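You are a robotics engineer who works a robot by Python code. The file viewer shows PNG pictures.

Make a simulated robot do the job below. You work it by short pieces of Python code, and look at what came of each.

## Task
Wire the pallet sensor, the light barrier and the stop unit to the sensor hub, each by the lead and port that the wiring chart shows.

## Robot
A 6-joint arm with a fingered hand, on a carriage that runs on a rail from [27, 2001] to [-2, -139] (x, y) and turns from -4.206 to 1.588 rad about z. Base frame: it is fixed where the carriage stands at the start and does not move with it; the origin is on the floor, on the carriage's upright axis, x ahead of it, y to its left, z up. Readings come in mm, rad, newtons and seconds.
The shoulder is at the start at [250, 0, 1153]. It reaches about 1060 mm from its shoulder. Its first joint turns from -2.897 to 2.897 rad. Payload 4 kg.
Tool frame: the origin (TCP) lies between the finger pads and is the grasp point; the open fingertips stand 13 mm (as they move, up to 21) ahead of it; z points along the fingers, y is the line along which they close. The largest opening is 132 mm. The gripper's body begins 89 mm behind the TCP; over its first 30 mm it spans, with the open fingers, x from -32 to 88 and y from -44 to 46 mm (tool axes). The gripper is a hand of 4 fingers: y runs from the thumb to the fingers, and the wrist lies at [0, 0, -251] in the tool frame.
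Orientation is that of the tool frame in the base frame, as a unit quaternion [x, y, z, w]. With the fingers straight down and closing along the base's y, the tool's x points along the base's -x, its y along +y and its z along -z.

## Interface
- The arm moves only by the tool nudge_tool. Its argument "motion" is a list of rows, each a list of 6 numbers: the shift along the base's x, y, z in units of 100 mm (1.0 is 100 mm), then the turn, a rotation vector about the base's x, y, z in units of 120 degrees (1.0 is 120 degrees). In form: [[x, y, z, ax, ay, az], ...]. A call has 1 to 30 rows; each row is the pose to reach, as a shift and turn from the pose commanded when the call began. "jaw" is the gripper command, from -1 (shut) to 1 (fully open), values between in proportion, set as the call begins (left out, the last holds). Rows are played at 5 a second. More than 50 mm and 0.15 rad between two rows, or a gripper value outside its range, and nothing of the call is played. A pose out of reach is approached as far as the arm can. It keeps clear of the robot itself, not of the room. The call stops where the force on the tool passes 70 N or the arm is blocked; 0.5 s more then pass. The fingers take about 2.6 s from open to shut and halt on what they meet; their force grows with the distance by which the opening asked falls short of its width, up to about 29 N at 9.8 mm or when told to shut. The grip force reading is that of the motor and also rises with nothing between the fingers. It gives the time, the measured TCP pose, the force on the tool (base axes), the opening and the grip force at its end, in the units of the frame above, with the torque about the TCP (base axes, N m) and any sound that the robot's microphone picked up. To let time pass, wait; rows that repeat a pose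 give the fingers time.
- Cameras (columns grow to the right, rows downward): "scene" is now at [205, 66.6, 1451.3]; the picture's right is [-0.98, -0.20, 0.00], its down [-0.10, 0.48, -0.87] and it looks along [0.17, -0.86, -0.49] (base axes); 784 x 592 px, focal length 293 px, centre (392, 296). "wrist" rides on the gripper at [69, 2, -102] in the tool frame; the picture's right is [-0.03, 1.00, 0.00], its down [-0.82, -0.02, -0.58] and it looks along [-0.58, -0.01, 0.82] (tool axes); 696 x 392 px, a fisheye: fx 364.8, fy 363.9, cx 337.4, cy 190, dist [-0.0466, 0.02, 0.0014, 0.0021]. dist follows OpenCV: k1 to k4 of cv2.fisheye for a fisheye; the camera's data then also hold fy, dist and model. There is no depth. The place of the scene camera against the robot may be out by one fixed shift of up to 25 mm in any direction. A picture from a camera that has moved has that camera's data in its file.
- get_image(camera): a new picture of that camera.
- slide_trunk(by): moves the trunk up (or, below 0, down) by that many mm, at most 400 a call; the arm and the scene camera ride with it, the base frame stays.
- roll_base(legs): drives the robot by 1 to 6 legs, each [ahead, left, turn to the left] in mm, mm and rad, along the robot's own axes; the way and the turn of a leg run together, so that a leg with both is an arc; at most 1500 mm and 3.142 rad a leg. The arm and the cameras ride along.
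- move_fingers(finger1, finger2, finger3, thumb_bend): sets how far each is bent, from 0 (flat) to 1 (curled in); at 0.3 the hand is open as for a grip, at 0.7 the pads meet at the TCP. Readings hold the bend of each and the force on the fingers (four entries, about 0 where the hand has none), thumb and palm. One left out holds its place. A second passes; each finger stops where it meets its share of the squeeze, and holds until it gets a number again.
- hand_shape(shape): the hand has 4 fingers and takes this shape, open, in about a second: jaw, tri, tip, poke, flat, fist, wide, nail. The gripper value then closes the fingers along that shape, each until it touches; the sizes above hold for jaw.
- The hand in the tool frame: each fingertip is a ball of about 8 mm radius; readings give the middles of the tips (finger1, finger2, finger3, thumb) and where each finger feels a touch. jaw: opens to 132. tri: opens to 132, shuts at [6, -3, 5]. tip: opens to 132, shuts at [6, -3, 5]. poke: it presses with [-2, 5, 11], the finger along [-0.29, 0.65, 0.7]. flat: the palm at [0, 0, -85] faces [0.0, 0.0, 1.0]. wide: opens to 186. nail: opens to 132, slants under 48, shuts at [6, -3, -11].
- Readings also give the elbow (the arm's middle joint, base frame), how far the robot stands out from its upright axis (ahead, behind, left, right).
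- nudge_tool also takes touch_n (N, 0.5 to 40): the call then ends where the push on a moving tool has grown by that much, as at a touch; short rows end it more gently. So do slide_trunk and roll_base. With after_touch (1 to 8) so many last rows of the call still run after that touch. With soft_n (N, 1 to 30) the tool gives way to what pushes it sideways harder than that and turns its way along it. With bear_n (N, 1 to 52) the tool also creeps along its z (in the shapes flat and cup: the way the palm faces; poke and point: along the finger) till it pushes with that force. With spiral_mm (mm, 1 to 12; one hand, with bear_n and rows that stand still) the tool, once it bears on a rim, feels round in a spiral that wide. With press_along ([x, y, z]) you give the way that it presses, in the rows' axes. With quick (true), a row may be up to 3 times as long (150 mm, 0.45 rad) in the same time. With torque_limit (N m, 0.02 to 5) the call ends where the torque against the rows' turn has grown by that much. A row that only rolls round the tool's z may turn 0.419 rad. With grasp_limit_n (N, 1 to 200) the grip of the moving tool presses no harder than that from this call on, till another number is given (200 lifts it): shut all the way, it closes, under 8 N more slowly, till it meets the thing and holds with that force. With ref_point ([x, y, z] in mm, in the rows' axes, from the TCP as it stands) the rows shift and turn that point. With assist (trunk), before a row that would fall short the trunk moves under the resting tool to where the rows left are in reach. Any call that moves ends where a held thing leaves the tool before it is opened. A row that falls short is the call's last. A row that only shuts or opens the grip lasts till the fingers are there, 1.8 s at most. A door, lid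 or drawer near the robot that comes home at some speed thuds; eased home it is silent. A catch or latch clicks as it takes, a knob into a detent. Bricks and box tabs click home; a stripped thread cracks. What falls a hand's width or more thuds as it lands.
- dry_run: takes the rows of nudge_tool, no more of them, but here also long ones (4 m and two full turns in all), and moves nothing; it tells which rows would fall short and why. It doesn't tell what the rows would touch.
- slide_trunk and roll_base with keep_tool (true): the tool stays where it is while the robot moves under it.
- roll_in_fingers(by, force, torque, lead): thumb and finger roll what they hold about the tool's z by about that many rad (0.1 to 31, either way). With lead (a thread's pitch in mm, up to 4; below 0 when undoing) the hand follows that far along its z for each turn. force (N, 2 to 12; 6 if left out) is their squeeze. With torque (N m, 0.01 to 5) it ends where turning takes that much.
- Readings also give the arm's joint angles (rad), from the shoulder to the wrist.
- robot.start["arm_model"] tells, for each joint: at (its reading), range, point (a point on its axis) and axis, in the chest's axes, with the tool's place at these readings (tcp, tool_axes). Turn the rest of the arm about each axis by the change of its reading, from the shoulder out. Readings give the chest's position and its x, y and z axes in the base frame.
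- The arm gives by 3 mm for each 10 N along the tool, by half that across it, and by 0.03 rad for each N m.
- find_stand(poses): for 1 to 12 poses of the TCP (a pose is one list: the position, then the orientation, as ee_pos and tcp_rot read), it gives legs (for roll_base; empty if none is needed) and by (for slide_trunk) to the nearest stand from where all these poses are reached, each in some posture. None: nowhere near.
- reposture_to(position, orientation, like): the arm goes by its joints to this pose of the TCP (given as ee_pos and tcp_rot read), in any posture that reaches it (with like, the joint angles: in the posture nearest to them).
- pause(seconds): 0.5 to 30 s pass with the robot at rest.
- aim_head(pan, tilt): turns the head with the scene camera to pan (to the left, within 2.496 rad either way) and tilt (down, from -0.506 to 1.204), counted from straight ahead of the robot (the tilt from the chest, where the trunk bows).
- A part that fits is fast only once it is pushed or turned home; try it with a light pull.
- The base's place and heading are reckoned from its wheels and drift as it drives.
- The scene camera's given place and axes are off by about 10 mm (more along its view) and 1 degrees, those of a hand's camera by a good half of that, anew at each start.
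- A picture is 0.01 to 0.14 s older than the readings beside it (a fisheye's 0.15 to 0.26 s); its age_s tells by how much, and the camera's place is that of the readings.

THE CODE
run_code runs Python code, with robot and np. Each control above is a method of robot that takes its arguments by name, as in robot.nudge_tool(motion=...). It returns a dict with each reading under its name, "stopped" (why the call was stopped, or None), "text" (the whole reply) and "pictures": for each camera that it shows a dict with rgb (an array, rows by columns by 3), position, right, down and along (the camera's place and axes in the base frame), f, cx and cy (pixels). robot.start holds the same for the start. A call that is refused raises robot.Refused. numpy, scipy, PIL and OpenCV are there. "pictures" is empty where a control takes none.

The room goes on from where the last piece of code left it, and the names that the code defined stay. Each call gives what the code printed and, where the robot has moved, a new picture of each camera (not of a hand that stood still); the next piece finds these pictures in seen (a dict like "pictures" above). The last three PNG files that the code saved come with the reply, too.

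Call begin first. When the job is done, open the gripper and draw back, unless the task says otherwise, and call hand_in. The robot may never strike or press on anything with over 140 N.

Request:
begin()

```text
The code runs in /workdir/runs/start0.
clock: 0.0
ee_pos: [149.1, -454.3, 1208.4]
tcp_rot: [0.001, 1.0, -0.001, 0.0]
ft_force: [-0.3, -0.9, -0.2]
wrist_torque: [0.02, 0.0, -0.02]
finger_gap: 131.7
grasp_force: 0.0
shape: jaw
bend: [0.3, 0.3, 0.3, 0.3]
finger forces: [0.0, 0.1, 0.0, 0.0, 0.0, 0.1]
fingertips: [[18.0, 73.7, 5.2], [-18.9, 74.1, 4.8], [-18.2, -73.9, 4.6], [18.4, -74.5, 5.1]]
joint angles: [1.791, 0.15, 0.0, 1.812, 0.0, 1.18, 2.922]
elbow: [228.8, -99.4, 1566.2]
trunk travel left (down, up): [-468.0, 160.0]
robot x, y, heading: [-2.4, -4.3, 0.004]
stands out: [350.0, 300.0, 2233.0, 537.0]
chest position: [249.2, 0.7, 1154.1]
chest axes: [[1.0, 0.0, 0.0], [0.0, 1.0, 0.0], [0.0, 0.0, 1.0]]
head pan, tilt: [-1.372, 0.506]
at 0 s; pictures: scene, wrist
```

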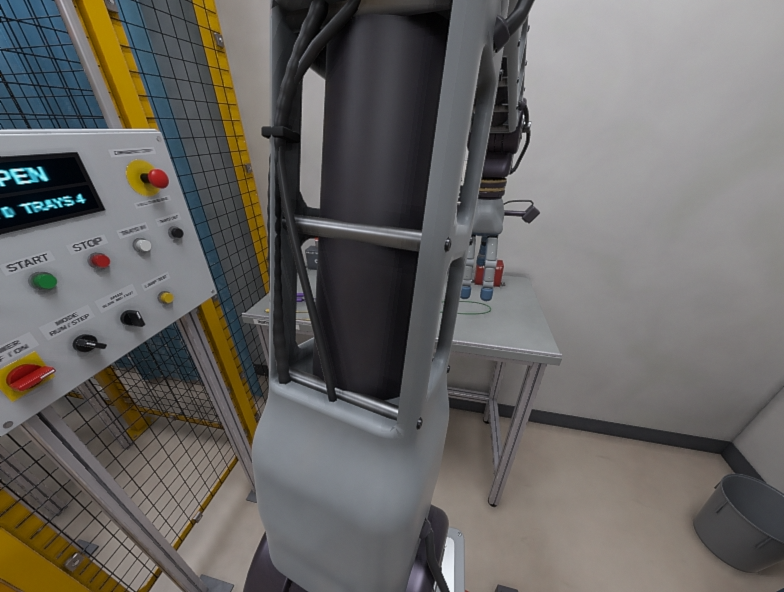

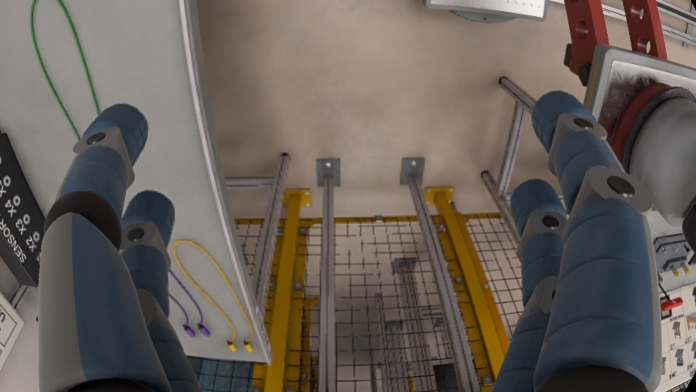

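```python
s=robot.start
for k,v in s.items():
    if k not in('pictures','text'): print(k,v)
for c,p in s['pictures'].items():
    print(c,{k:v for k,v in p.items() if k!='rgb'})
print([m for m in dir(robot) if not m.startswith('_')])
```

```text
stopped None
clock 0.0
ee_pos [149.1, -454.3, 1208.4]
tcp_rot [0.001, 1.0, -0.001, 0.0]
ft_force [-0.3, -0.9, -0.2]
wrist_torque [0.02, 0.0, -0.02]
finger_gap 131.7
grasp_force 0.0
shape jaw
bend [0.3, 0.3, 0.3, 0.3]
finger forces [0.0, 0.1, 0.0, 0.0, 0.0, 0.1]
fingertips [[18.0, 73.7, 5.2], [-18.9, 74.1, 4.8], [-18.2, -73.9, 4.6], [18.4, -74.5, 5.1]]
joint angles [1.791, 0.15, 0.0, 1.812, 0.0, 1.18, 2.922]
elbow [228.8, -99.4, 1566.2]
trunk travel left (down, up) [-468.0, 160.0]
robot x, y, heading [-2.4, -4.3, 0.004]
stands out [350.0, 300.0, 2233.0, 537.0]
chest position [249.2, 0.7, 1154.1]
chest axes [[1.0, 0.0, 0.0], [0.0, 1.0, 0.0], [0.0, 0.0, 1.0]]
head pan, tilt [-1.372, 0.506]
arm_model {'at': [1.78984, 0.1494, 0.0, 1.812, 0.0, 1.18019, 2.92255], 'range': [[-2.86234, 2.86234], [-1.46608, 2.05949], [0.0, 0.0], [0.03491, 2.56563], [-2.86234, 2.86234], [-2.00713, 2.00713], [-3.00197, 3.00197]], 'point': [[0.0, 0.0, -162.5], [0.0, 0.0, 0.0], [-4.1, -18.5, 125.8], [-22.3, -100.3, 413.3], [-49.8, -223.8, 404.5], [-101.2, -454.5, 307.2], [-101.2, -454.5, 237.2]], 'axis': [[0.0, 0.0, -1.0], [0.9761, -0.2173, 0.0], [0.0, 0.0, 0.0], [0.9761, -0.2173, 0.0], [-0.2009, -0.9026, -0.3808], [0.9761, -0.2173, 0.0], [0.0, 0.0, -1.0]], 'slides': [False, False, False, False, False, False, False], 'tcp': [-101.2, -454.5, 55.8], 'tool_axes': [[-1.0, 0.0, 0.0], [0.0, 1.0, 0.0], [0.0, 0.0, -1.0]]}
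scene {'position': array([ 205. ,   66.6, 1451.3]), 'right': array([-0.9802, -0.1982,  0.    ]), 'down': array([-0.0962,  0.4756, -0.8744]), 'along': array([ 0.1733, -0.857 , -0.4853]), 'f': 292.6, 'cx': 392.0, 'cy': 296.0, 'age_s': 0.042}
wrist {'position': array([  79.7, -452.8, 1310.6]), 'right': array([ 2.610e-02,  9.997e-01, -8.000e-04]), 'down': array([ 0.8162, -0.0209,  0.5775]), 'along': array([ 0.5772, -0.0157, -0.8164]), 'f': 364.8, 'cx': 337.4, 'cy': 190.0, 'fy': 363.9, 'dist': array([-0.0466,  0.02  ,  0.0014,  0.0021]), 'model': 'fisheye', 'age_s': 0.22}
['Refused', 'start']
at 0 s; pictures: none, as the robot has not moved
```

```python
import cv2, pickle
from PIL import Image
from scipy.spatial.transform import Rotation as Rot
np.set_printoptions(precision=3,suppress=True)
S={'last':robot.start}
def upd(r):
    S['last']=r; return r
def pos(): return np.array(S['last']['ee_pos'],float)
def rot(): return Rot.from_quat(S['last']['tcp_rot'])
def brief(r=None):
    r=r or S['last']
    print({k:r.get(k) for k in ['stopped','clock','ee_pos','tcp_rot','ft_force','wrist_torque','finger_gap','grasp_force']})
def save(p,name,scale=1,crop=None):
    im=Image.fromarray(p['rgb'] if isinstance(p,dict) else p)
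    if crop: im=im.crop(crop)
    if scale!=1: im=im.resize((int(im.width*scale),int(im.height*scale)),Image.BICUBIC)
    im.save(name)
def grab(c):
    r=robot.get_image(camera=c)
    return r['pictures'][c]
def ray(p,u,v):
    if p.get('model')=='fisheye':
        K=np.array([[p['f'],0,p['cx']],[0,p['fy'],p['cy']],[0,0,1]])
        x=(u-p['cx'])/p['f']; y=(v-p['cy'])/p['fy']
        td=np.hypot(x,y); th=td; k=p['dist']
        for i in range(20):
            th=td/(1+k[0]*th**2+k[1]*th**4+k[2]*th**6+k[3]*th**8)
        s=np.sin(th)/max(td,1e-9)
        d=x*s*p['right']+y*s*p['down']+np.cos(th)*p['along']
    else:
        d=(u-p['cx'])/p['f']*p['right']+(v-p['cy'])/p['f']*p['down']+p['along']
    return d/np.linalg.norm(d)
def proj(p,X):
    X=np.asarray(X,float)-p['position']
    x,y,z=X@p['right'],X@p['down'],X@p['along']
    if p.get('model')=='fisheye':
        r=np.hypot(x,y); th=np.arctan2(r,z);k=p['dist']
        td=th*(1+k[0]*th**2+k[1]*th**4+k[2]*th**6+k[3]*th**8)
        r=np.maximum(r,1e-9)
        return np.stack([p['cx']+p['f']*td*x/r,p['cy']+p['fy']*td*y/r],-1)
    return np.stack([p['cx']+p['f']*x/z,p['cy']+p['f']*y/z],-1)
def onz(p,u,v,z):
    d=ray(p,u,v); return p['position']+d*(z-p['position'][2])/d[2]
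def tri(obs):
    A=np.zeros((3,3));b=np.zeros(3)
    for p,u,v in obs:
        d=ray(p,u,v);M=np.eye(3)-np.outer(d,d);A+=M;b+=M@p['position']
    X=np.linalg.solve(A,b)
    return X,[np.round(proj(p,X)-[u,v],1).tolist() for p,u,v in obs]
ims=[]
for i,(pan,tilt) in enumerate([(0,0.4),(1.4,0.5),(-2.3,0.5)]):
    r=upd(robot.aim_head(pan=pan,tilt=tilt))
    p=grab('scene'); save(p,f'look{i}.png'); print(p['position'])
print(r['text'])
```

```text
[ 309.6  189.8 1465. ]
[ 201.6  314.4 1452.4]
[  95.8   96.  1452.4]
clock: 7.3
ee_pos: [149.1, -454.3, 1208.4]
tcp_rot: [0.001, 1.0, -0.001, 0.0]
ft_force: [-0.1, -0.9, 0.7]
wrist_torque: [0.01, 0.0, -0.01]
finger_gap: 131.7
grasp_force: 0.0
shape: jaw
bend: [0.3, 0.3, 0.3, 0.3]
finger forces: [0.0, 0.0, 0.0, 0.0, 0.1, 0.0]
fingertips: [[18.0, 73.7, 5.2], [-18.9, 74.1, 4.8], [-18.2, -73.9, 4.6], [18.4, -74.5, 5.1]]
joint angles: [1.791, 0.15, 0.0, 1.812, 0.0, 1.18, 2.922]
elbow: [228.8, -99.4, 1566.2]
trunk travel left (down, up): [-468.0, 160.0]
robot x, y, heading: [-2.4, -4.3, 0.004]
stands out: [350.0, 300.0, 2233.0, 537.0]
chest position: [249.2, 0.7, 1154.1]
chest axes: [[1.0, 0.0, 0.0], [0.0, 1.0, 0.0], [0.0, 0.0, 1.0]]
head pan, tilt: [-2.302, 0.497]
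at 7 s; pictures: scene, wrist, look0.png, look1.png, look2.png
```

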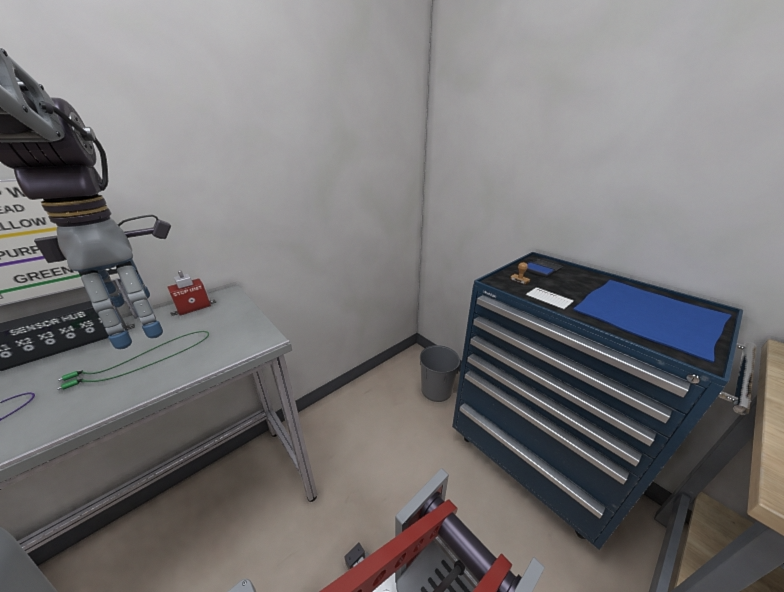

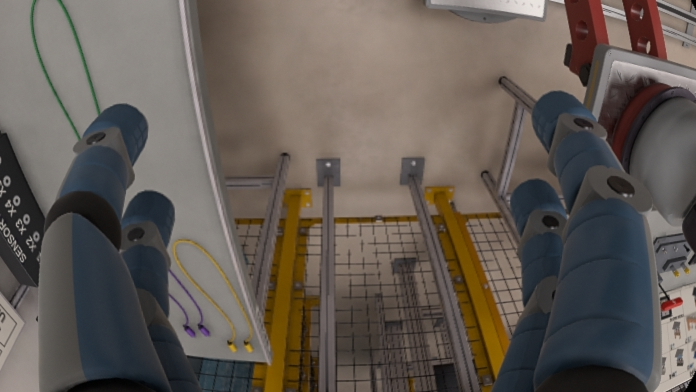

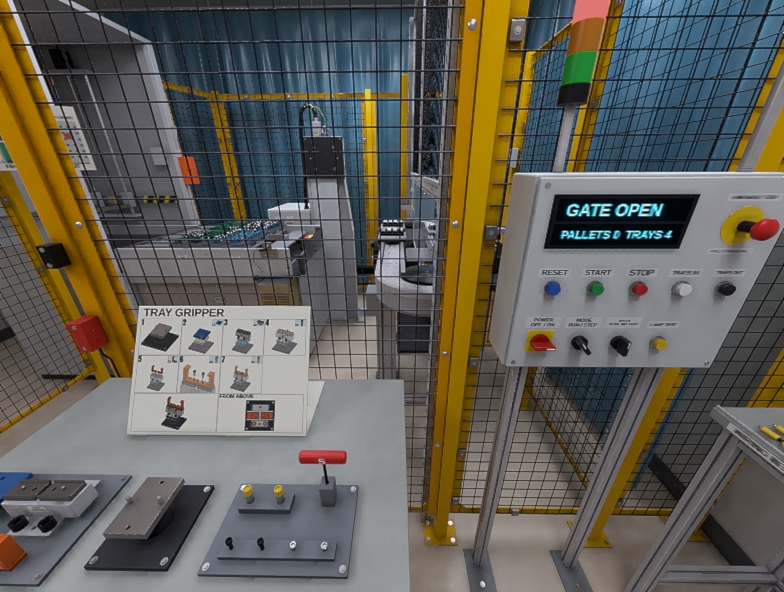

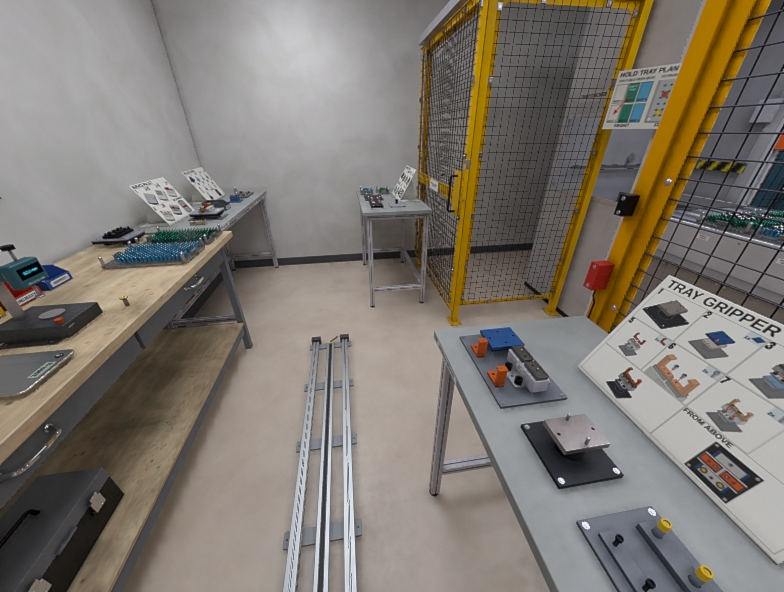

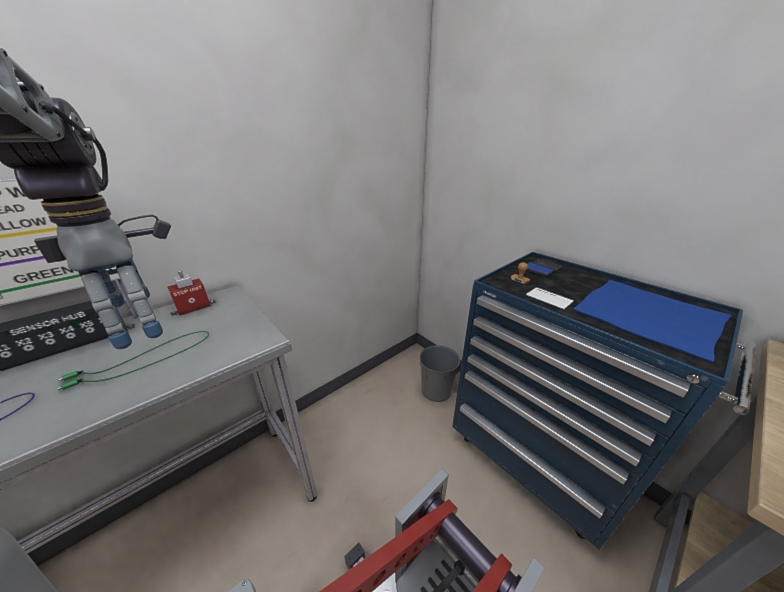

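```python
r=upd(robot.roll_base(legs=[[0,0,-1.2]],keep_tool=True)); print(r['text'])
r=upd(robot.aim_head(pan=-0.3,tilt=0.55))
p=grab('scene'); save(p,'a.png',2); print({k:v for k,v in p.items() if k!='rgb'})
```

```text
clock: 12.9
ee_pos: [150.1, -453.4, 1208.2]
tcp_rot: [-0.001, 1.0, 0.001, 0.002]
ft_force: [-0.8, -0.2, 0.8]
wrist_torque: [0.0, -0.02, 0.02]
finger_gap: 131.7
grasp_force: 0.1
shape: jaw
bend: [0.3, 0.3, 0.3, 0.3]
finger forces: [0.0, 0.0, 0.1, 0.0, 0.0, 0.0]
fingertips: [[18.0, 73.7, 5.2], [-18.9, 74.1, 4.8], [-18.2, -73.9, 4.6], [18.4, -74.5, 5.1]]
joint angles: [1.086, -0.218, 0.0, 2.204, 0.003, 1.157, 2.976]
elbow: [208.3, -97.9, 1575.7]
trunk travel left (down, up): [-468.0, 160.0]
robot x, y, heading: [1.6, 1.4, -0.648]
stands out: [465.0, 1429.0, 1873.0, 374.0]
chest position: [199.3, -151.3, 1152.4]
chest axes: [[0.7967, -0.6044, 0.0], [0.6044, 0.7967, 0.0], [0.0, 0.0, 1.0]]
head pan, tilt: [-2.302, 0.497]
cut short: leg 1
{'position': array([ 330.4,  -58.3, 1446. ]), 'right': array([-0.814, -0.581,  0.   ]), 'down': array([-0.303,  0.425, -0.853]), 'along': array([ 0.496, -0.694, -0.522]), 'f': 292.6, 'cx': 392.0, 'cy': 296.0, 'age_s': 0.025}
at 16 s; pictures: scene, wrist, a.png
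```

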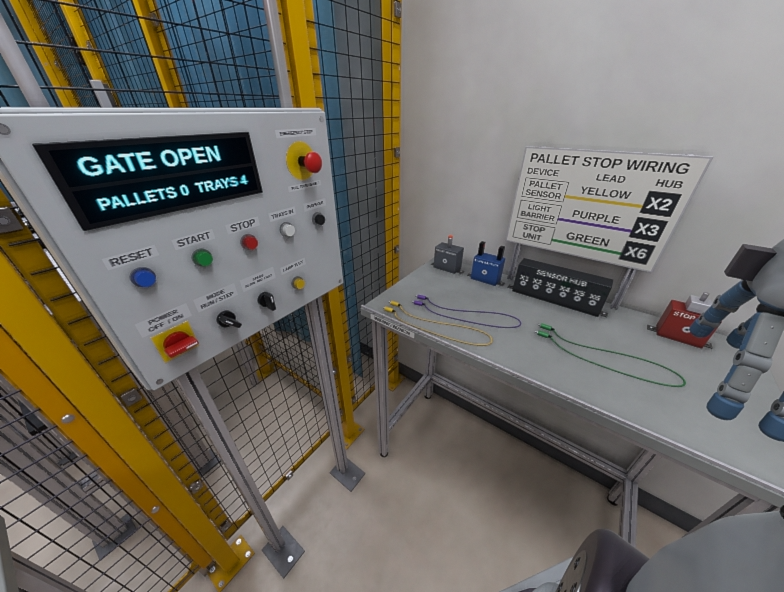

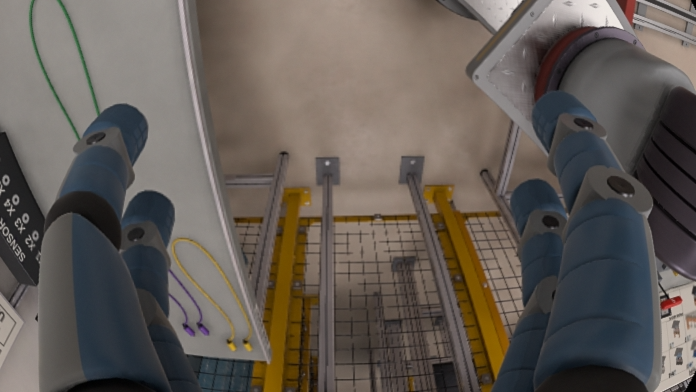

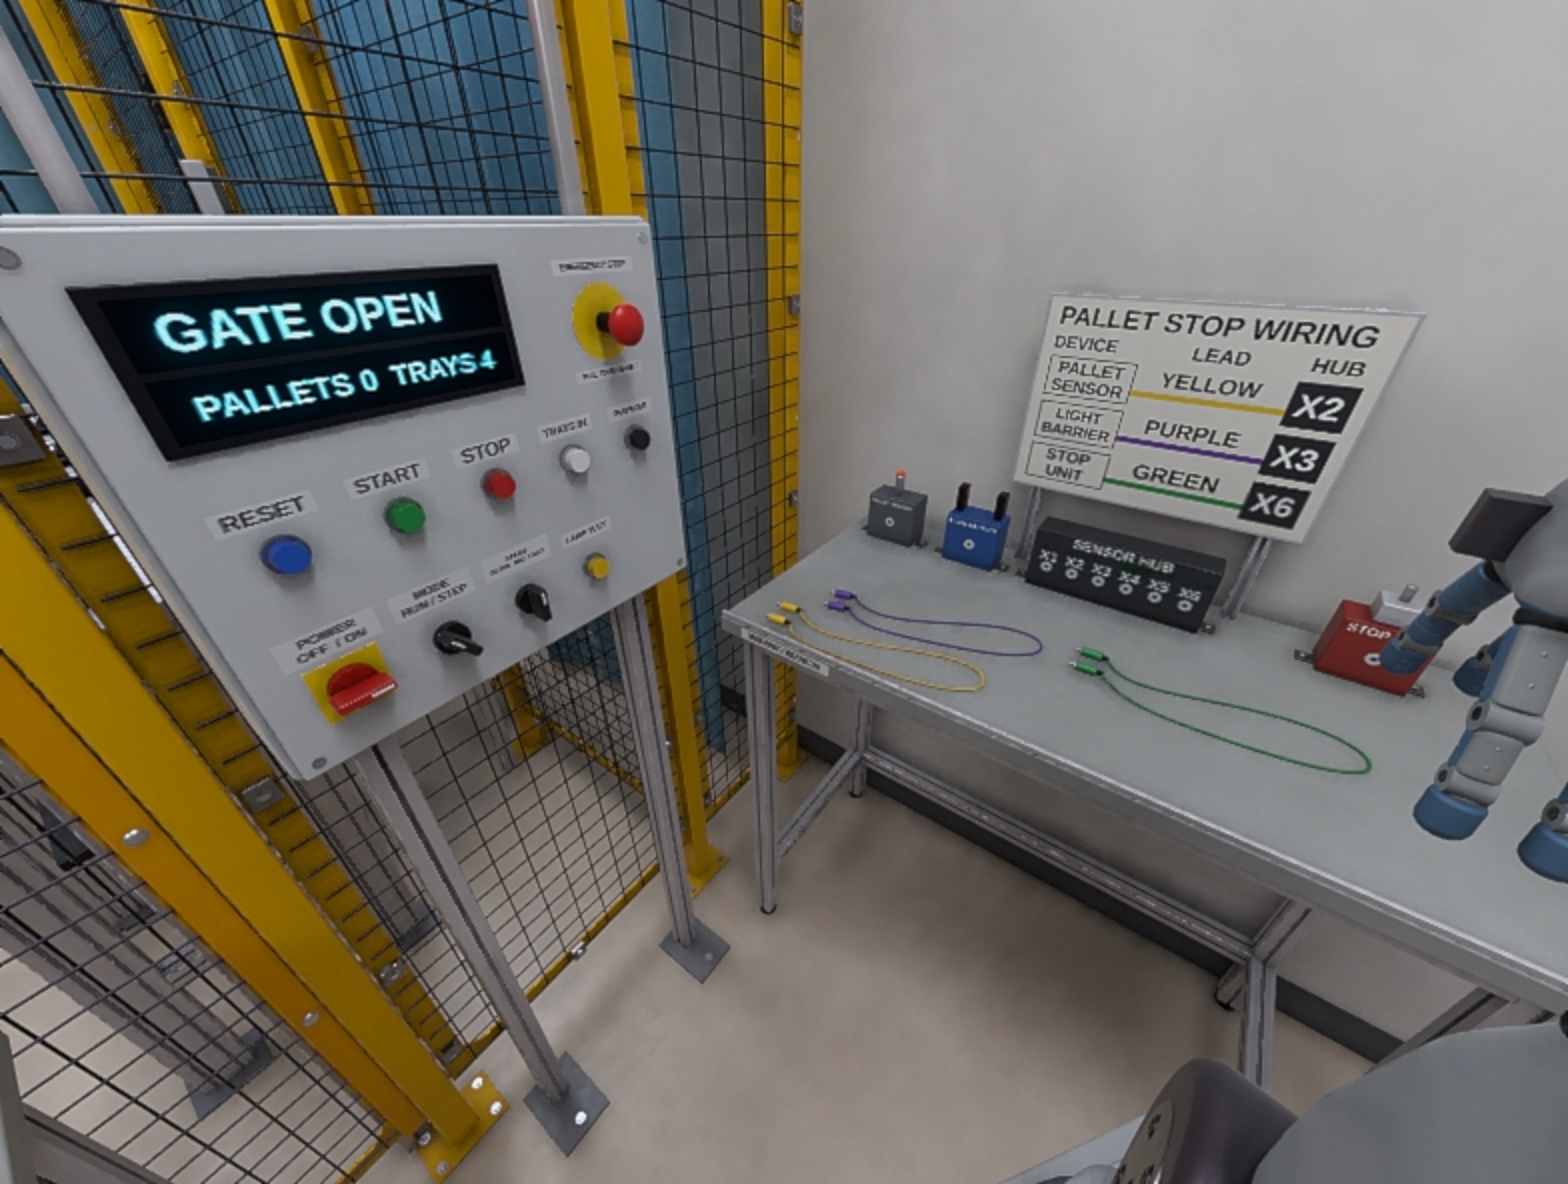

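```python
P={}
P['s1']=p; P['s0']=robot.start['pictures']['scene']; P['w0']=robot.start['pictures']['wrist']
print('bench corner',tri([(P['s0'],243,315),(P['s1'],361.5,306)]))
print('panel br',tri([(P['s0'],217,292),(P['s1'],343,283)]))
print('panel tr',tri([(P['s0'],160,131),(P['s1'],325,111)]))
print('estop',tri([(P['s0'],158,178),(P['s1'],313,162.5)]))
print('power',tri([(P['s0'],30,378),(P['s1'],182,344)]))
print('yellow plugs',tri([(P['w0'],248,346),(P['s1'],389,309.5)]),tri([(P['w0'],232,346),(P['s1'],394,303.5)]))
print('purple plugs',tri([(P['w0'],204,330),(P['s1'],418,303)]),tri([(P['w0'],190,331),(P['s1'],421,297)]))
for z in (850,880):
  for n,(u,v) in dict(corner=(361.5,306),y1=(389,309.5),y2=(394,303.5),p1=(418,303),p2=(421,297),g1=(543,333),g2=(545,326),ps_l=(433,266),ps_r=(458,273),lb_l=(471,278),lb_r=(496,285),hub_l=(513,291),hub_r=(599,316),su_l=(657,334),su_r=(703,347)).items():
    print(z,n,onz(p,u,v,z))
```

```text
bench corner (array([ 922.996, -708.201,  869.904]), [[-1.4, 0.4], [1.3, -0.1]])
panel br (array([ 858.076, -567.095, 1047.453]), [[-1.7, 0.2], [1.5, 0.1]])
panel tr (array([ 750.724, -458.21 , 1454.916]), [[-0.4, 0.4], [0.4, -0.4]])
estop (array([ 734.034, -405.018, 1382.006]), [[-0.9, -0.6], [0.7, 0.7]])
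power (array([ 881.895, -170.379, 1089.508]), [[-1.7, -0.3], [1.1, 0.5]])
yellow plugs (array([ 780.858, -672.587,  920.537]), [[-1.7, 2.9], [0.0, 2.5]]) (array([ 790.164, -713.039,  918.36 ]), [[-1.7, 2.8], [-0.0, 2.4]])
purple plugs (array([ 728.231, -762.   ,  918.249]), [[-1.7, 2.8], [-0.0, 2.3]]) (array([ 739.904, -800.754,  917.673]), [[-1.7, 2.7], [-0.0, 2.2]])
850 corner [ 947.055 -727.552  850.   ]
850 y1 [ 850.798 -767.999  850.   ]
850 y2 [ 859.113 -811.253  850.   ]
850 p1 [ 787.766 -866.466  850.   ]
850 p2 [ 800.597 -910.05   850.   ]
850 g1 [ 365.898 -948.036  850.   ]
850 g2 [ 368.745 -991.648  850.   ]
850 ps_l [  896.688 -1181.589   850.   ]
850 ps_r [  770.705 -1182.962   850.   ]
850 lb_l [  704.567 -1171.621   850.   ]
850 lb_r [  595.581 -1173.311   850.   ]
850 hub_l [  523.605 -1164.317   850.   ]
850 hub_r [  227.088 -1163.625   850.   ]
850 su_l [   66.152 -1155.891   850.   ]
850 su_r [  -44.579 -1158.315   850.   ]
880 corner [ 916.015 -693.865  880.   ]
880 y1 [ 824.604 -732.276  880.   ]
880 y2 [ 832.5   -773.353  880.   ]
880 p1 [ 764.745 -825.786  880.   ]
880 p2 [ 776.929 -867.177  880.   ]
880 g1 [ 364.111 -903.25   880.   ]
880 g2 [ 366.815 -944.667  880.   ]
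880 ps_l [  868.183 -1125.048   880.   ]
880 ps_r [  748.542 -1126.351   880.   ]
880 lb_l [  685.733 -1115.581   880.   ]
880 lb_r [  582.233 -1117.186   880.   ]
880 hub_l [  513.88  -1108.645   880.   ]
880 hub_r [  232.288 -1107.988   880.   ]
880 su_l [   79.453 -1100.643   880.   ]
880 su_r [  -25.704 -1102.945   880.   ]
at 16 s; pictures: none, as the robot has not moved
```

```python
U=np.deg2rad(120)
def rows_to(p1,R1=None,step=40,astep=0.12,p0=None,R0=None,ease=False):
    p0=pos() if p0 is None else p0; R0=rot() if R0 is None else R0
    R1=R0 if R1 is None else R1
    d=np.asarray(p1,float)-p0; rv=(R1*R0.inv()).as_rotvec()
    n=int(max(1,np.ceil(np.linalg.norm(d)/step),np.ceil(np.linalg.norm(rv)/astep)))
    return [list(d*(i/n)/100)+list(rv*(i/n)/U) for i in range(1,n+1)]
def goto(p1,R1=None,step=40,astep=0.12,quiet=False,**kw):
    R1=rot() if R1 is None else R1
    while True:
        rows=rows_to(p1,R1,step,astep)
        r=upd(robot.nudge_tool(motion=[[float(x) for x in q] for q in rows[:30]],**kw))
        if len(rows)<=30 or r['stopped']: break
    if not quiet: brief(r)
    if r['stopped'] or 'short' in r['text']: print('!!',r['text'].splitlines()[-3:])
    return r
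def dry(p1,R1=None):
    rows=rows_to(p1,R1,step=1e9,astep=1e9)
    r=robot.dry_run(motion=[[float(x) for x in q] for q in rows]); return r['text']
R_down=Rot.from_quat([0,1,0,0])
print(dry([330,-680,1200],R_down))
goto([330,-680,1200],R_down)
h=S['last']['robot x, y, heading']; print(h)
# to the rail's end, straight along the rail
d=np.array([-2-h[0],-139-h[1]]); c,s_=np.cos(h[2]),np.sin(h[2])
r=upd(robot.roll_base(legs=[[float(c*d[0]+s_*d[1]),float(-s_*d[0]+c*d[1]),0],[0,0,float(-0.9-h[2])]],keep_tool=True)); print(r['text'])
```

```text
would fall short: row 1 (row 1: joint 6 at its end (1 is at the shoulder); short by 267.0 mm and 0.017 rad; another posture of the arm reaches the last pose; with assist the robot looks for a place from which the rows are in reach)
fingertips at the last pose, as now bent (base frame): [[312.0, -607.0, 1195.0], [348.0, -607.0, 1195.0], [348.0, -755.0, 1195.0], [312.0, -755.0, 1195.0]]
{'stopped': None, 'clock': 16.6, 'ee_pos': [163.1, -472.4, 1207.4], 'tcp_rot': [-0.005, 1.0, 0.0, 0.008], 'ft_force': [-0.2, 0.1, 0.0], 'wrist_torque': [0.03, 0.01, 0.02], 'finger_gap': 131.7, 'grasp_force': 0.1}
!! ['chest position: [199.4, -151.3, 1152.4]', 'chest axes: [[0.7968, -0.6042, -0.0001], [0.6042, 0.7968, 0.0], [0.0, 0.0, 1.0]]', 'head pan, tilt: [-0.302, 0.55]']
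[1.6, 1.4, -0.648]
clock: 18.3
ee_pos: [163.8, -472.2, 1208.6]
tcp_rot: [-0.005, 1.0, 0.0, 0.008]
ft_force: [0.6, 0.4, 0.9]
wrist_torque: [-0.02, 0.01, 0.0]
finger_gap: 131.7
grasp_force: 0.1
shape: jaw
bend: [0.3, 0.3, 0.3, 0.3]
finger forces: [0.0, 0.1, 0.0, 0.0, 0.0, 0.0]
fingertips: [[18.0, 73.7, 5.2], [-18.9, 74.1, 4.8], [-18.2, -73.9, 4.6], [18.4, -74.5, 5.1]]
joint angles: [1.066, -0.302, 0.0, 2.272, 0.017, 1.171, 2.981]
elbow: [212.3, -115.1, 1572.0]
trunk travel left (down, up): [-468.0, 160.0]
robot x, y, heading: [-1.3, -48.3, -0.65]
stands out: [458.0, 1459.0, 1914.0, 334.0]
chest position: [198.4, -201.5, 1152.9]
chest axes: [[0.7968, -0.6042, 0.0], [0.6042, 0.7968, 0.0], [0.0, 0.0, 1.0]]
head pan, tilt: [-0.302, 0.55]
cut short: leg 1
at 18 s; pictures: scene, wrist
```

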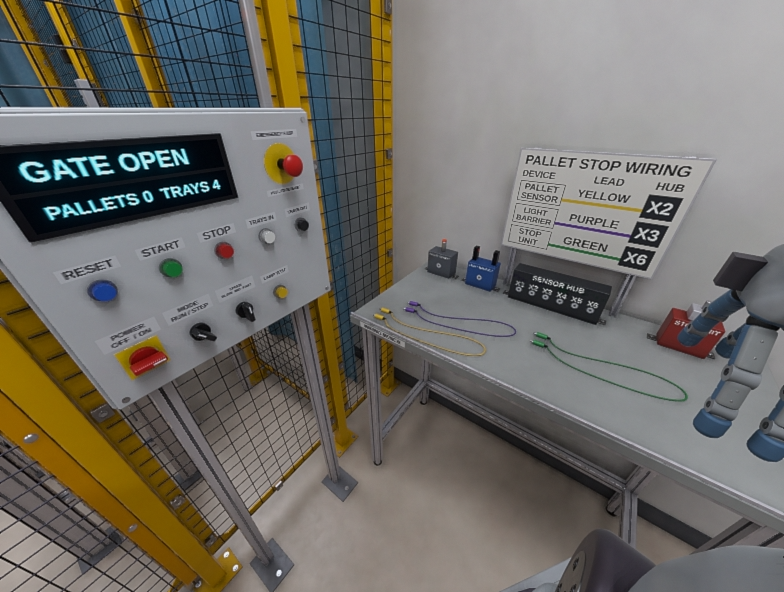

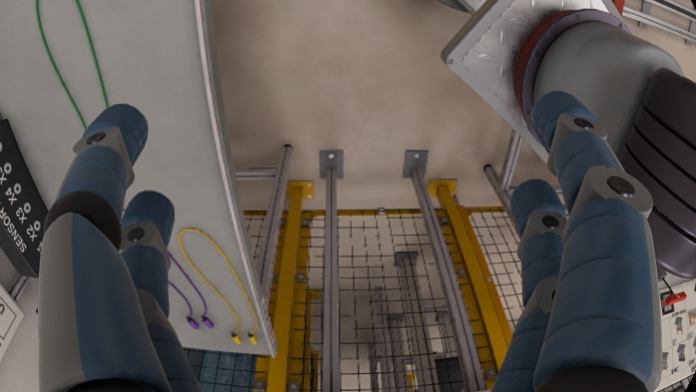

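```python
def Rz(a): return Rot.from_rotvec([0,0,a])
def Rx(a): return Rot.from_rotvec([a,0,0])
def Ry(a): return Rot.from_rotvec([0,a,0])
D=np.deg2rad
goto([230,-560,1210],Rz(D(90))*R_down)
goto([300,-640,1210],Rz(D(180))*R_down)
goto([380,-720,1210],Rz(D(270))*R_down)
print(S['last']['joint angles'])
h=S['last']['robot x, y, heading']; print(h)
d=np.array([-2-h[0],-139-h[1]]); c,s_=np.cos(h[2]),np.sin(h[2])
r=upd(robot.roll_base(legs=[[float(c*d[0]+s_*d[1]),float(-s_*d[0]+c*d[1]),0],[0,0,float(-0.9-h[2])]],keep_tool=True)); print(r['text'])
```

```text
{'stopped': None, 'clock': 21.7, 'ee_pos': [229.1, -561.5, 1209.0], 'tcp_rot': [-0.707, 0.707, -0.001, 0.001], 'ft_force': [-0.2, -0.9, 1.1], 'wrist_torque': [-0.01, -0.03, -0.01], 'finger_gap': 131.7, 'grasp_force': 0.1}
{'stopped': None, 'clock': 25.1, 'ee_pos': [299.8, -639.4, 1209.7], 'tcp_rot': [1.0, 0.0, 0.001, 0.004], 'ft_force': [0.2, -0.2, -0.5], 'wrist_torque': [-0.01, 0.01, -0.05], 'finger_gap': 131.7, 'grasp_force': 0.1}
{'stopped': None, 'clock': 28.3, 'ee_pos': [379.3, -719.9, 1211.3], 'tcp_rot': [0.707, 0.707, -0.003, -0.003], 'ft_force': [-0.1, 0.5, 0.5], 'wrist_torque': [-0.02, -0.01, -0.03], 'finger_gap': 131.7, 'grasp_force': 0.1}
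[0.581, 0.342, 0.0, 1.539, -0.009, 1.264, -1.223]
[-1.4, -48.3, -0.65]
clock: 32.9
ee_pos: [379.7, -719.5, 1211.8]
tcp_rot: [0.708, 0.706, -0.004, -0.002]
ft_force: [-0.5, 0.1, 0.5]
wrist_torque: [0.02, 0.01, 0.01]
finger_gap: 131.7
grasp_force: 0.1
shape: jaw
bend: [0.3, 0.3, 0.3, 0.3]
finger forces: [0.1, 0.0, 0.1, 0.0, 0.1, 0.0]
fingertips: [[18.0, 73.7, 5.2], [-18.9, 74.1, 4.8], [-18.2, -73.9, 4.6], [18.4, -74.5, 5.1]]
joint angles: [0.133, 0.101, 0.0, 1.864, -0.01, 1.176, -1.021]
elbow: [192.9, -410.1, 1569.7]
trunk travel left (down, up): [-468.0, 160.0]
robot x, y, heading: [-3.3, -140.7, -0.898]
stands out: [764.0, 1918.0, 1604.0, 246.0]
chest position: [153.3, -336.6, 1152.3]
chest axes: [[0.6231, -0.7822, 0.0], [0.7822, 0.6231, 0.0001], [0.0, -0.0001, 1.0]]
head pan, tilt: [-0.302, 0.55]
at 33 s; pictures: scene, wrist
```

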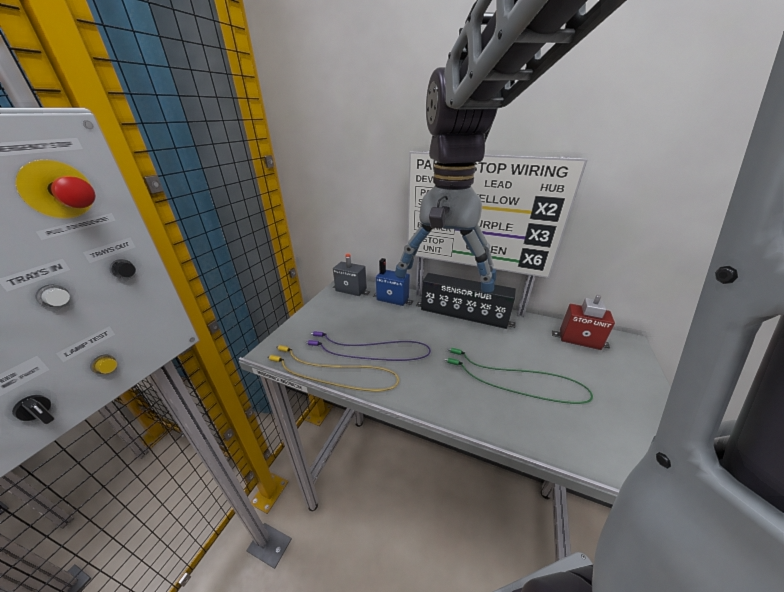

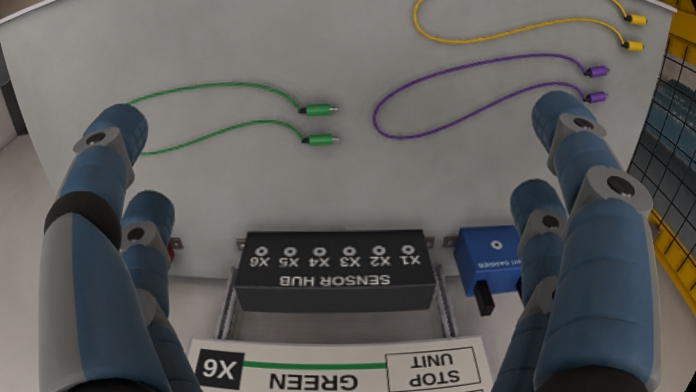

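```python
V={}
def shot(name,sc=2,flip=True):
    r=upd(robot.pause(seconds=0.5))
    p=grab('wrist'); p=dict(p); p['tcp']=pos(); p['R']=rot().as_matrix(); V[name]=p
    save(p,name+'.png',sc); return p
R_ins=Rz(D(-90))*R_down
P['s2']=seen['scene']
shot('v0')
goto([370,-850,1060],R_ins); shot('v1')
goto([370,-980,1000],Rx(D(-20))*R_ins); shot('v2')
print(V['v2']['position'],V['v2']['along'])
```

```text
{'stopped': None, 'clock': 35.1, 'ee_pos': [368.2, -850.7, 1059.8], 'tcp_rot': [0.709, 0.705, 0.001, 0.002], 'ft_force': [-0.2, -0.1, 0.8], 'wrist_torque': [0.02, 0.0, -0.04], 'finger_gap': 131.7, 'grasp_force': 0.1}
{'stopped': None, 'clock': 36.8, 'ee_pos': [371.7, -979.2, 999.7], 'tcp_rot': [0.697, 0.696, -0.122, 0.119], 'ft_force': [-0.4, 0.3, -0.2], 'wrist_torque': [-0.03, -0.03, 0.0], 'finger_gap': 131.7, 'grasp_force': 0.0}
[ 374.2 -880.8 1072.1] [-0.017 -0.819 -0.574]
at 37 s; pictures: scene, wrist, v0.png, v1.png, v2.png
```

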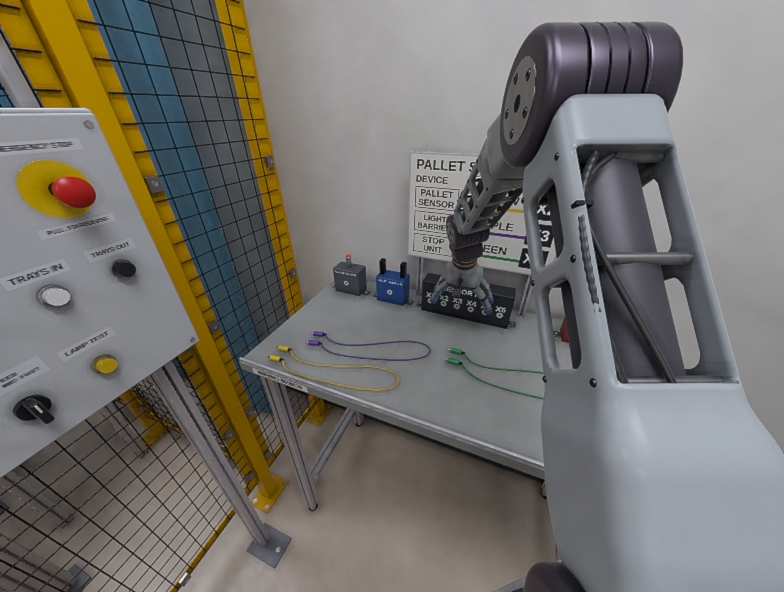

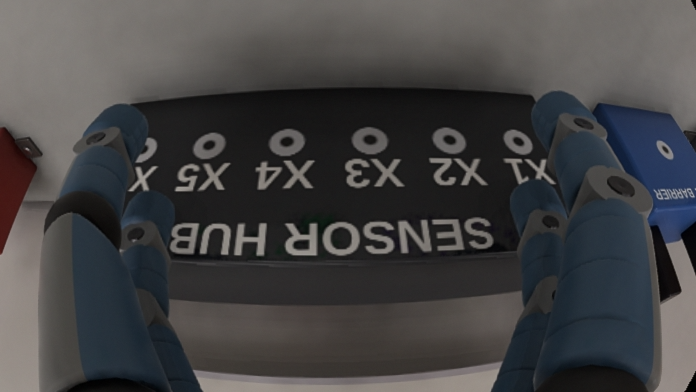

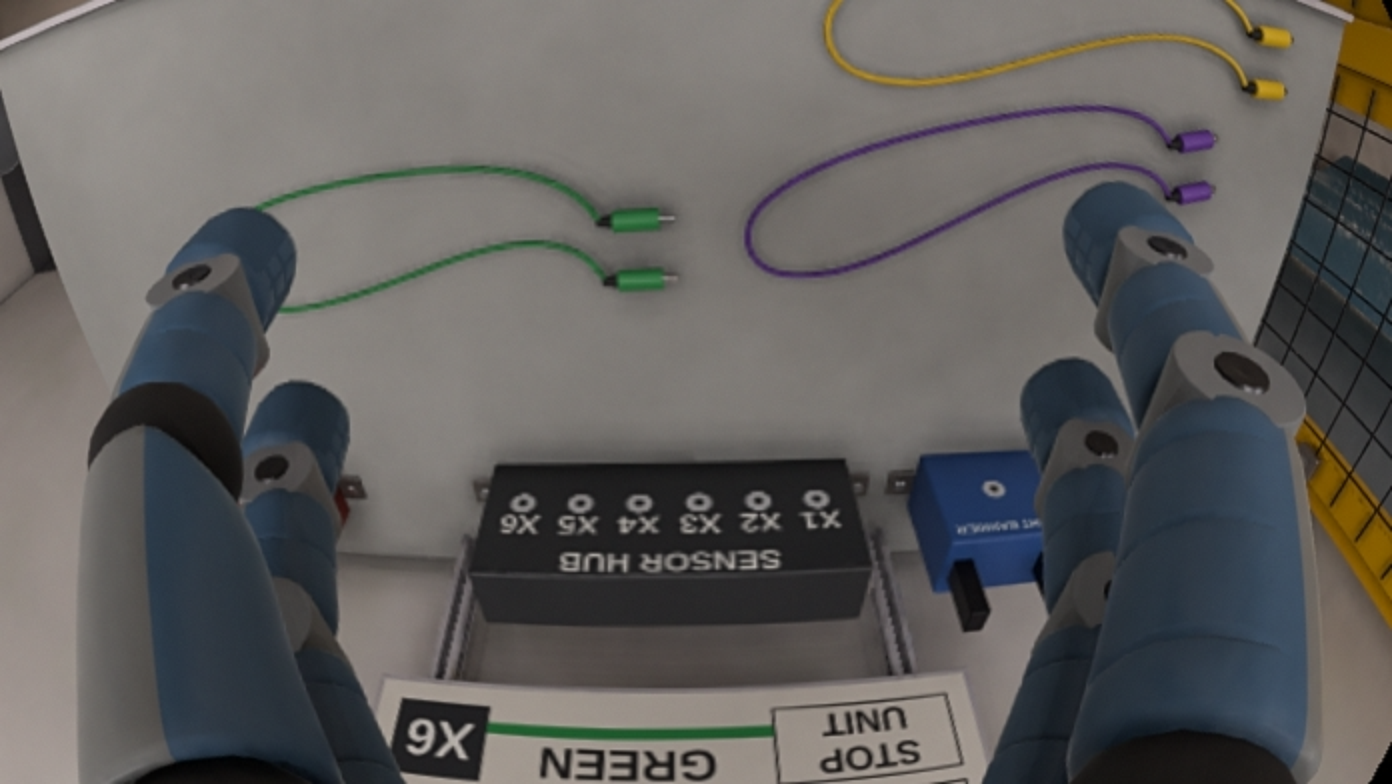

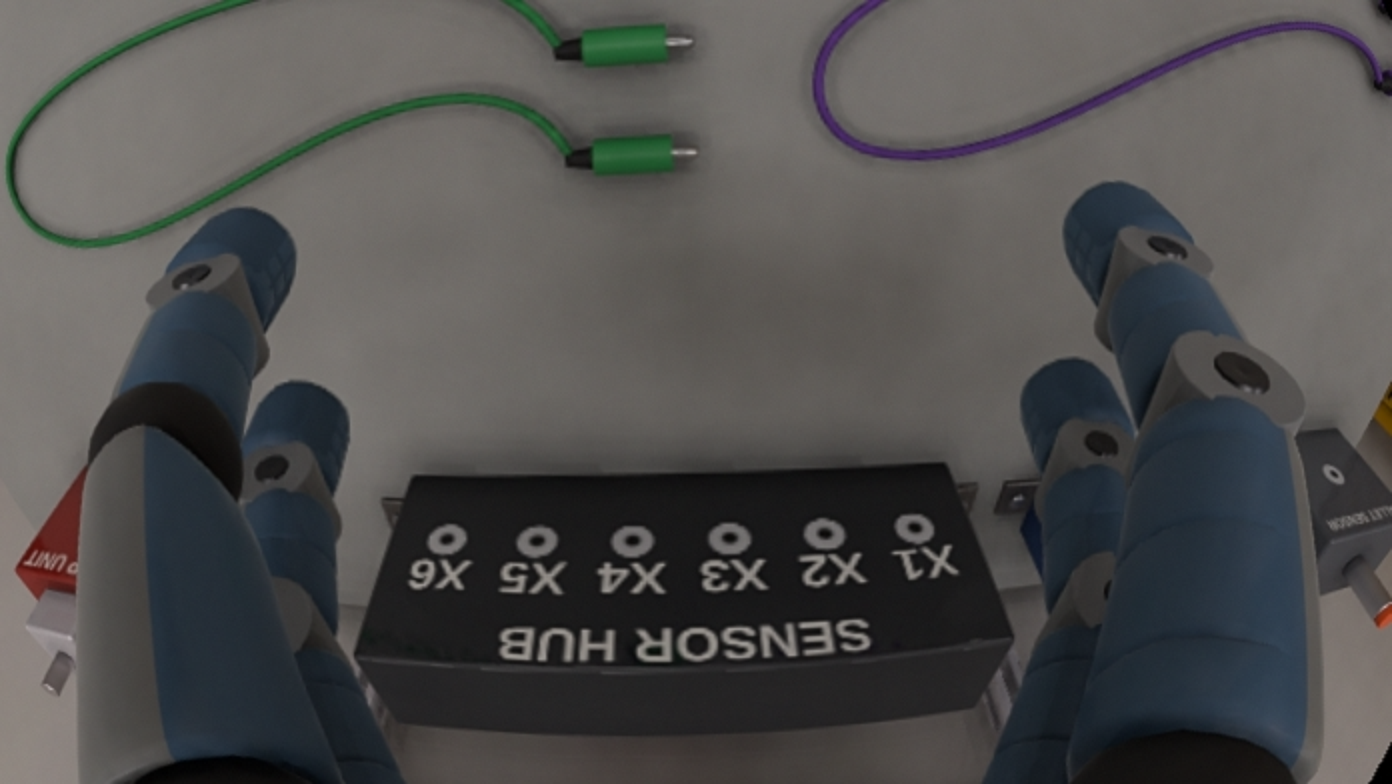

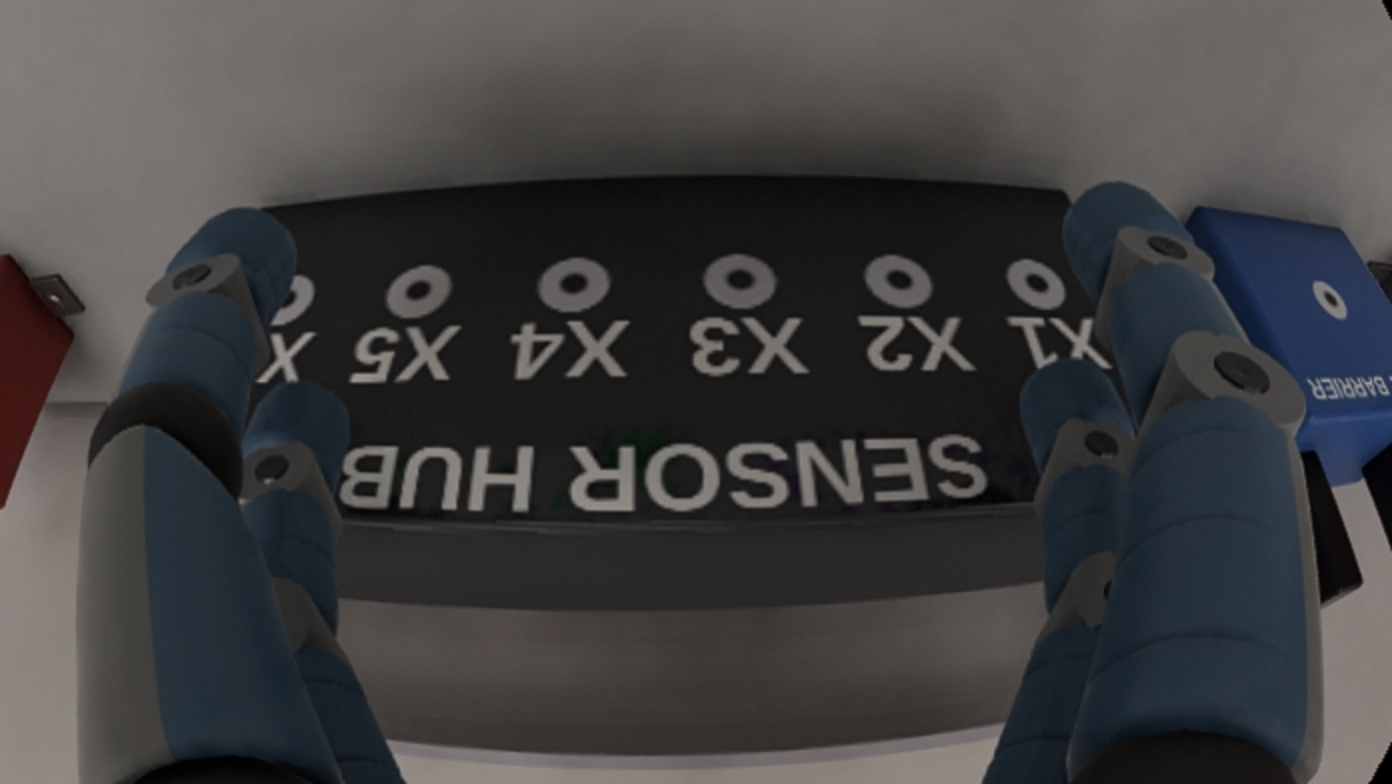

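```python
OB={'X1':{'v0':(817,498),'v1':(914,528),'v2':(1036,284)},
'X2':{'v0':(758,500),'v1':(824,533),'v2':(898,281)},
'X3':{'v0':(699,502),'v1':(730,538),'v2':(740,281)},
'X4':{'v0':(639,503),'v1':(633,541),'v2':(574,285)},
'X5':{'v0':(581,503),'v1':(538,541),'v2':(419,291)},
'X6':{'v0':(524,502),'v1':(447,539)},
'LB':{'v0':(993,489),'v2':(1330,300)},
'g1f':{'v0':(661,219),'v1':(666,43)},'g1b':{'v0':(611,220),'v1':(582,47)},'g1t':{'v0':(676,218),'v1':(694,42)},'g1c':{'v0':(598,221),'v1':(556,50)},
'g2f':{'v0':(665,279),'v1':(672,153)},'g2b':{'v0':(618,281),'v1':(592,157)},'g2t':{'v0':(679,278),'v1':(698,152)},
'hubL':{'v0':(844,460),'v1':(946,464),'v2':(1064,191)},'hubR':{'v0':(496,464),'v1':(413,477)},
'hubTL':{'v0':(870,568),'v1':(1013,638)},'hubTR':{'v0':(470,572),'v1':(356,656)}}
for k,o in OB.items():
    print(k,*tri([(V[n],u/2-.25,v/2-.25) for n,(u,v) in o.items()]))
print('PS',tri([(V['v1'],1333/2,474/2),(P['s2'],345.5,282.5)]))
```

```text
X1 [  469.511 -1015.795   949.228] [[-0.4, -0.5], [1.0, -0.9], [-0.9, 2.7]]
X2 [  426.912 -1012.309   952.233] [[-0.2, -0.7], [1.0, -0.4], [-1.1, 2.6]]
X3 [  386.175 -1012.01    952.79 ] [[0.2, -0.8], [0.9, -0.4], [-2.3, 3.1]]
X4 [  341.502 -1036.412   930.054] [[0.1, -0.1], [-0.1, -1.2], [-0.2, 2.2]]
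X5 [  300.137 -1022.946   942.383] [[-0.2, -0.5], [0.4, -0.8], [0.0, 2.6]]
X6 [  261.448 -1011.644   953.566] [[-0.1, -0.1], [0.1, 0.2]]
LB [  609.303 -1018.459   946.702] [[0.0, -0.9], [-0.2, 1.9]]
g1f [ 366.088 -818.854  913.24 ] [[-0.4, -0.0], [0.8, 0.1]]
g1b [ 337.003 -818.698  912.575] [[0.2, 0.0], [-0.3, 0.0]]
g1t [ 375.22  -818.949  912.102] [[-0.2, -0.0], [0.4, 0.1]]
g1c [ 328.665 -818.915  912.965] [[-0.3, 0.1], [0.5, -0.1]]
g2f [ 366.836 -859.029  913.96 ] [[-0.5, -0.0], [0.9, 0.1]]
g2b [ 338.449 -858.222  916.606] [[-0.1, 0.0], [0.2, -0.0]]
g2t [ 375.73  -859.459  912.258] [[-0.3, -0.0], [0.5, 0.1]]
hubL [  496.023 -1015.349   909.038] [[-0.3, -1.0], [0.2, -0.5], [0.3, 3.3]]
hubR [  230.177 -1017.508   906.529] [[-0.0, -0.0], [0.0, 0.1]]
hubTL [  498.534 -1020.754  1013.058] [[0.2, -0.4], [-0.4, 0.7]]
hubTR [  232.747 -1016.862  1016.125] [[-0.1, -0.1], [0.1, 0.1]]
PS (array([  754.739, -1013.4  ,   966.678]), [[3.4, 8.0], [0.2, 3.3]])
at 37 s; pictures: none, as the robot has not moved
```

```python
goto([370,-900,1030],Rx(D(-25))*R_ins); shot('v3')
goto([200,-890,1030],Rz(D(25))*Rx(D(-25))*R_ins); shot('v4')
goto([60,-900,1020],Rx(D(-30))*R_ins); shot('v5')
```

```text
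{'stopped': None, 'clock': 38.4, 'ee_pos': [369.9, -901.0, 1028.2], 'tcp_rot': [0.689, 0.692, -0.153, 0.153], 'ft_force': [-0.2, 0.2, -1.3], 'wrist_torque': [0.01, 0.0, -0.01], 'finger_gap': 131.7, 'grasp_force': 0.0}
{'stopped': None, 'clock': 40.4, 'ee_pos': [200.1, -890.6, 1030.5], 'tcp_rot': [0.527, 0.822, -0.114, 0.184], 'ft_force': [-0.2, 0.0, -0.4], 'wrist_torque': [-0.03, 0.01, -0.01], 'finger_gap': 131.7, 'grasp_force': 0.1}
{'stopped': None, 'clock': 42.2, 'ee_pos': [58.6, -899.8, 1021.2], 'tcp_rot': [0.683, 0.684, -0.181, 0.181], 'ft_force': [-0.3, 0.2, 0.8], 'wrist_torque': [0.03, -0.05, -0.01], 'finger_gap': 131.7, 'grasp_force': 0.0}
at 43 s; pictures: scene, wrist, v3.png, v4.png, v5.png
```

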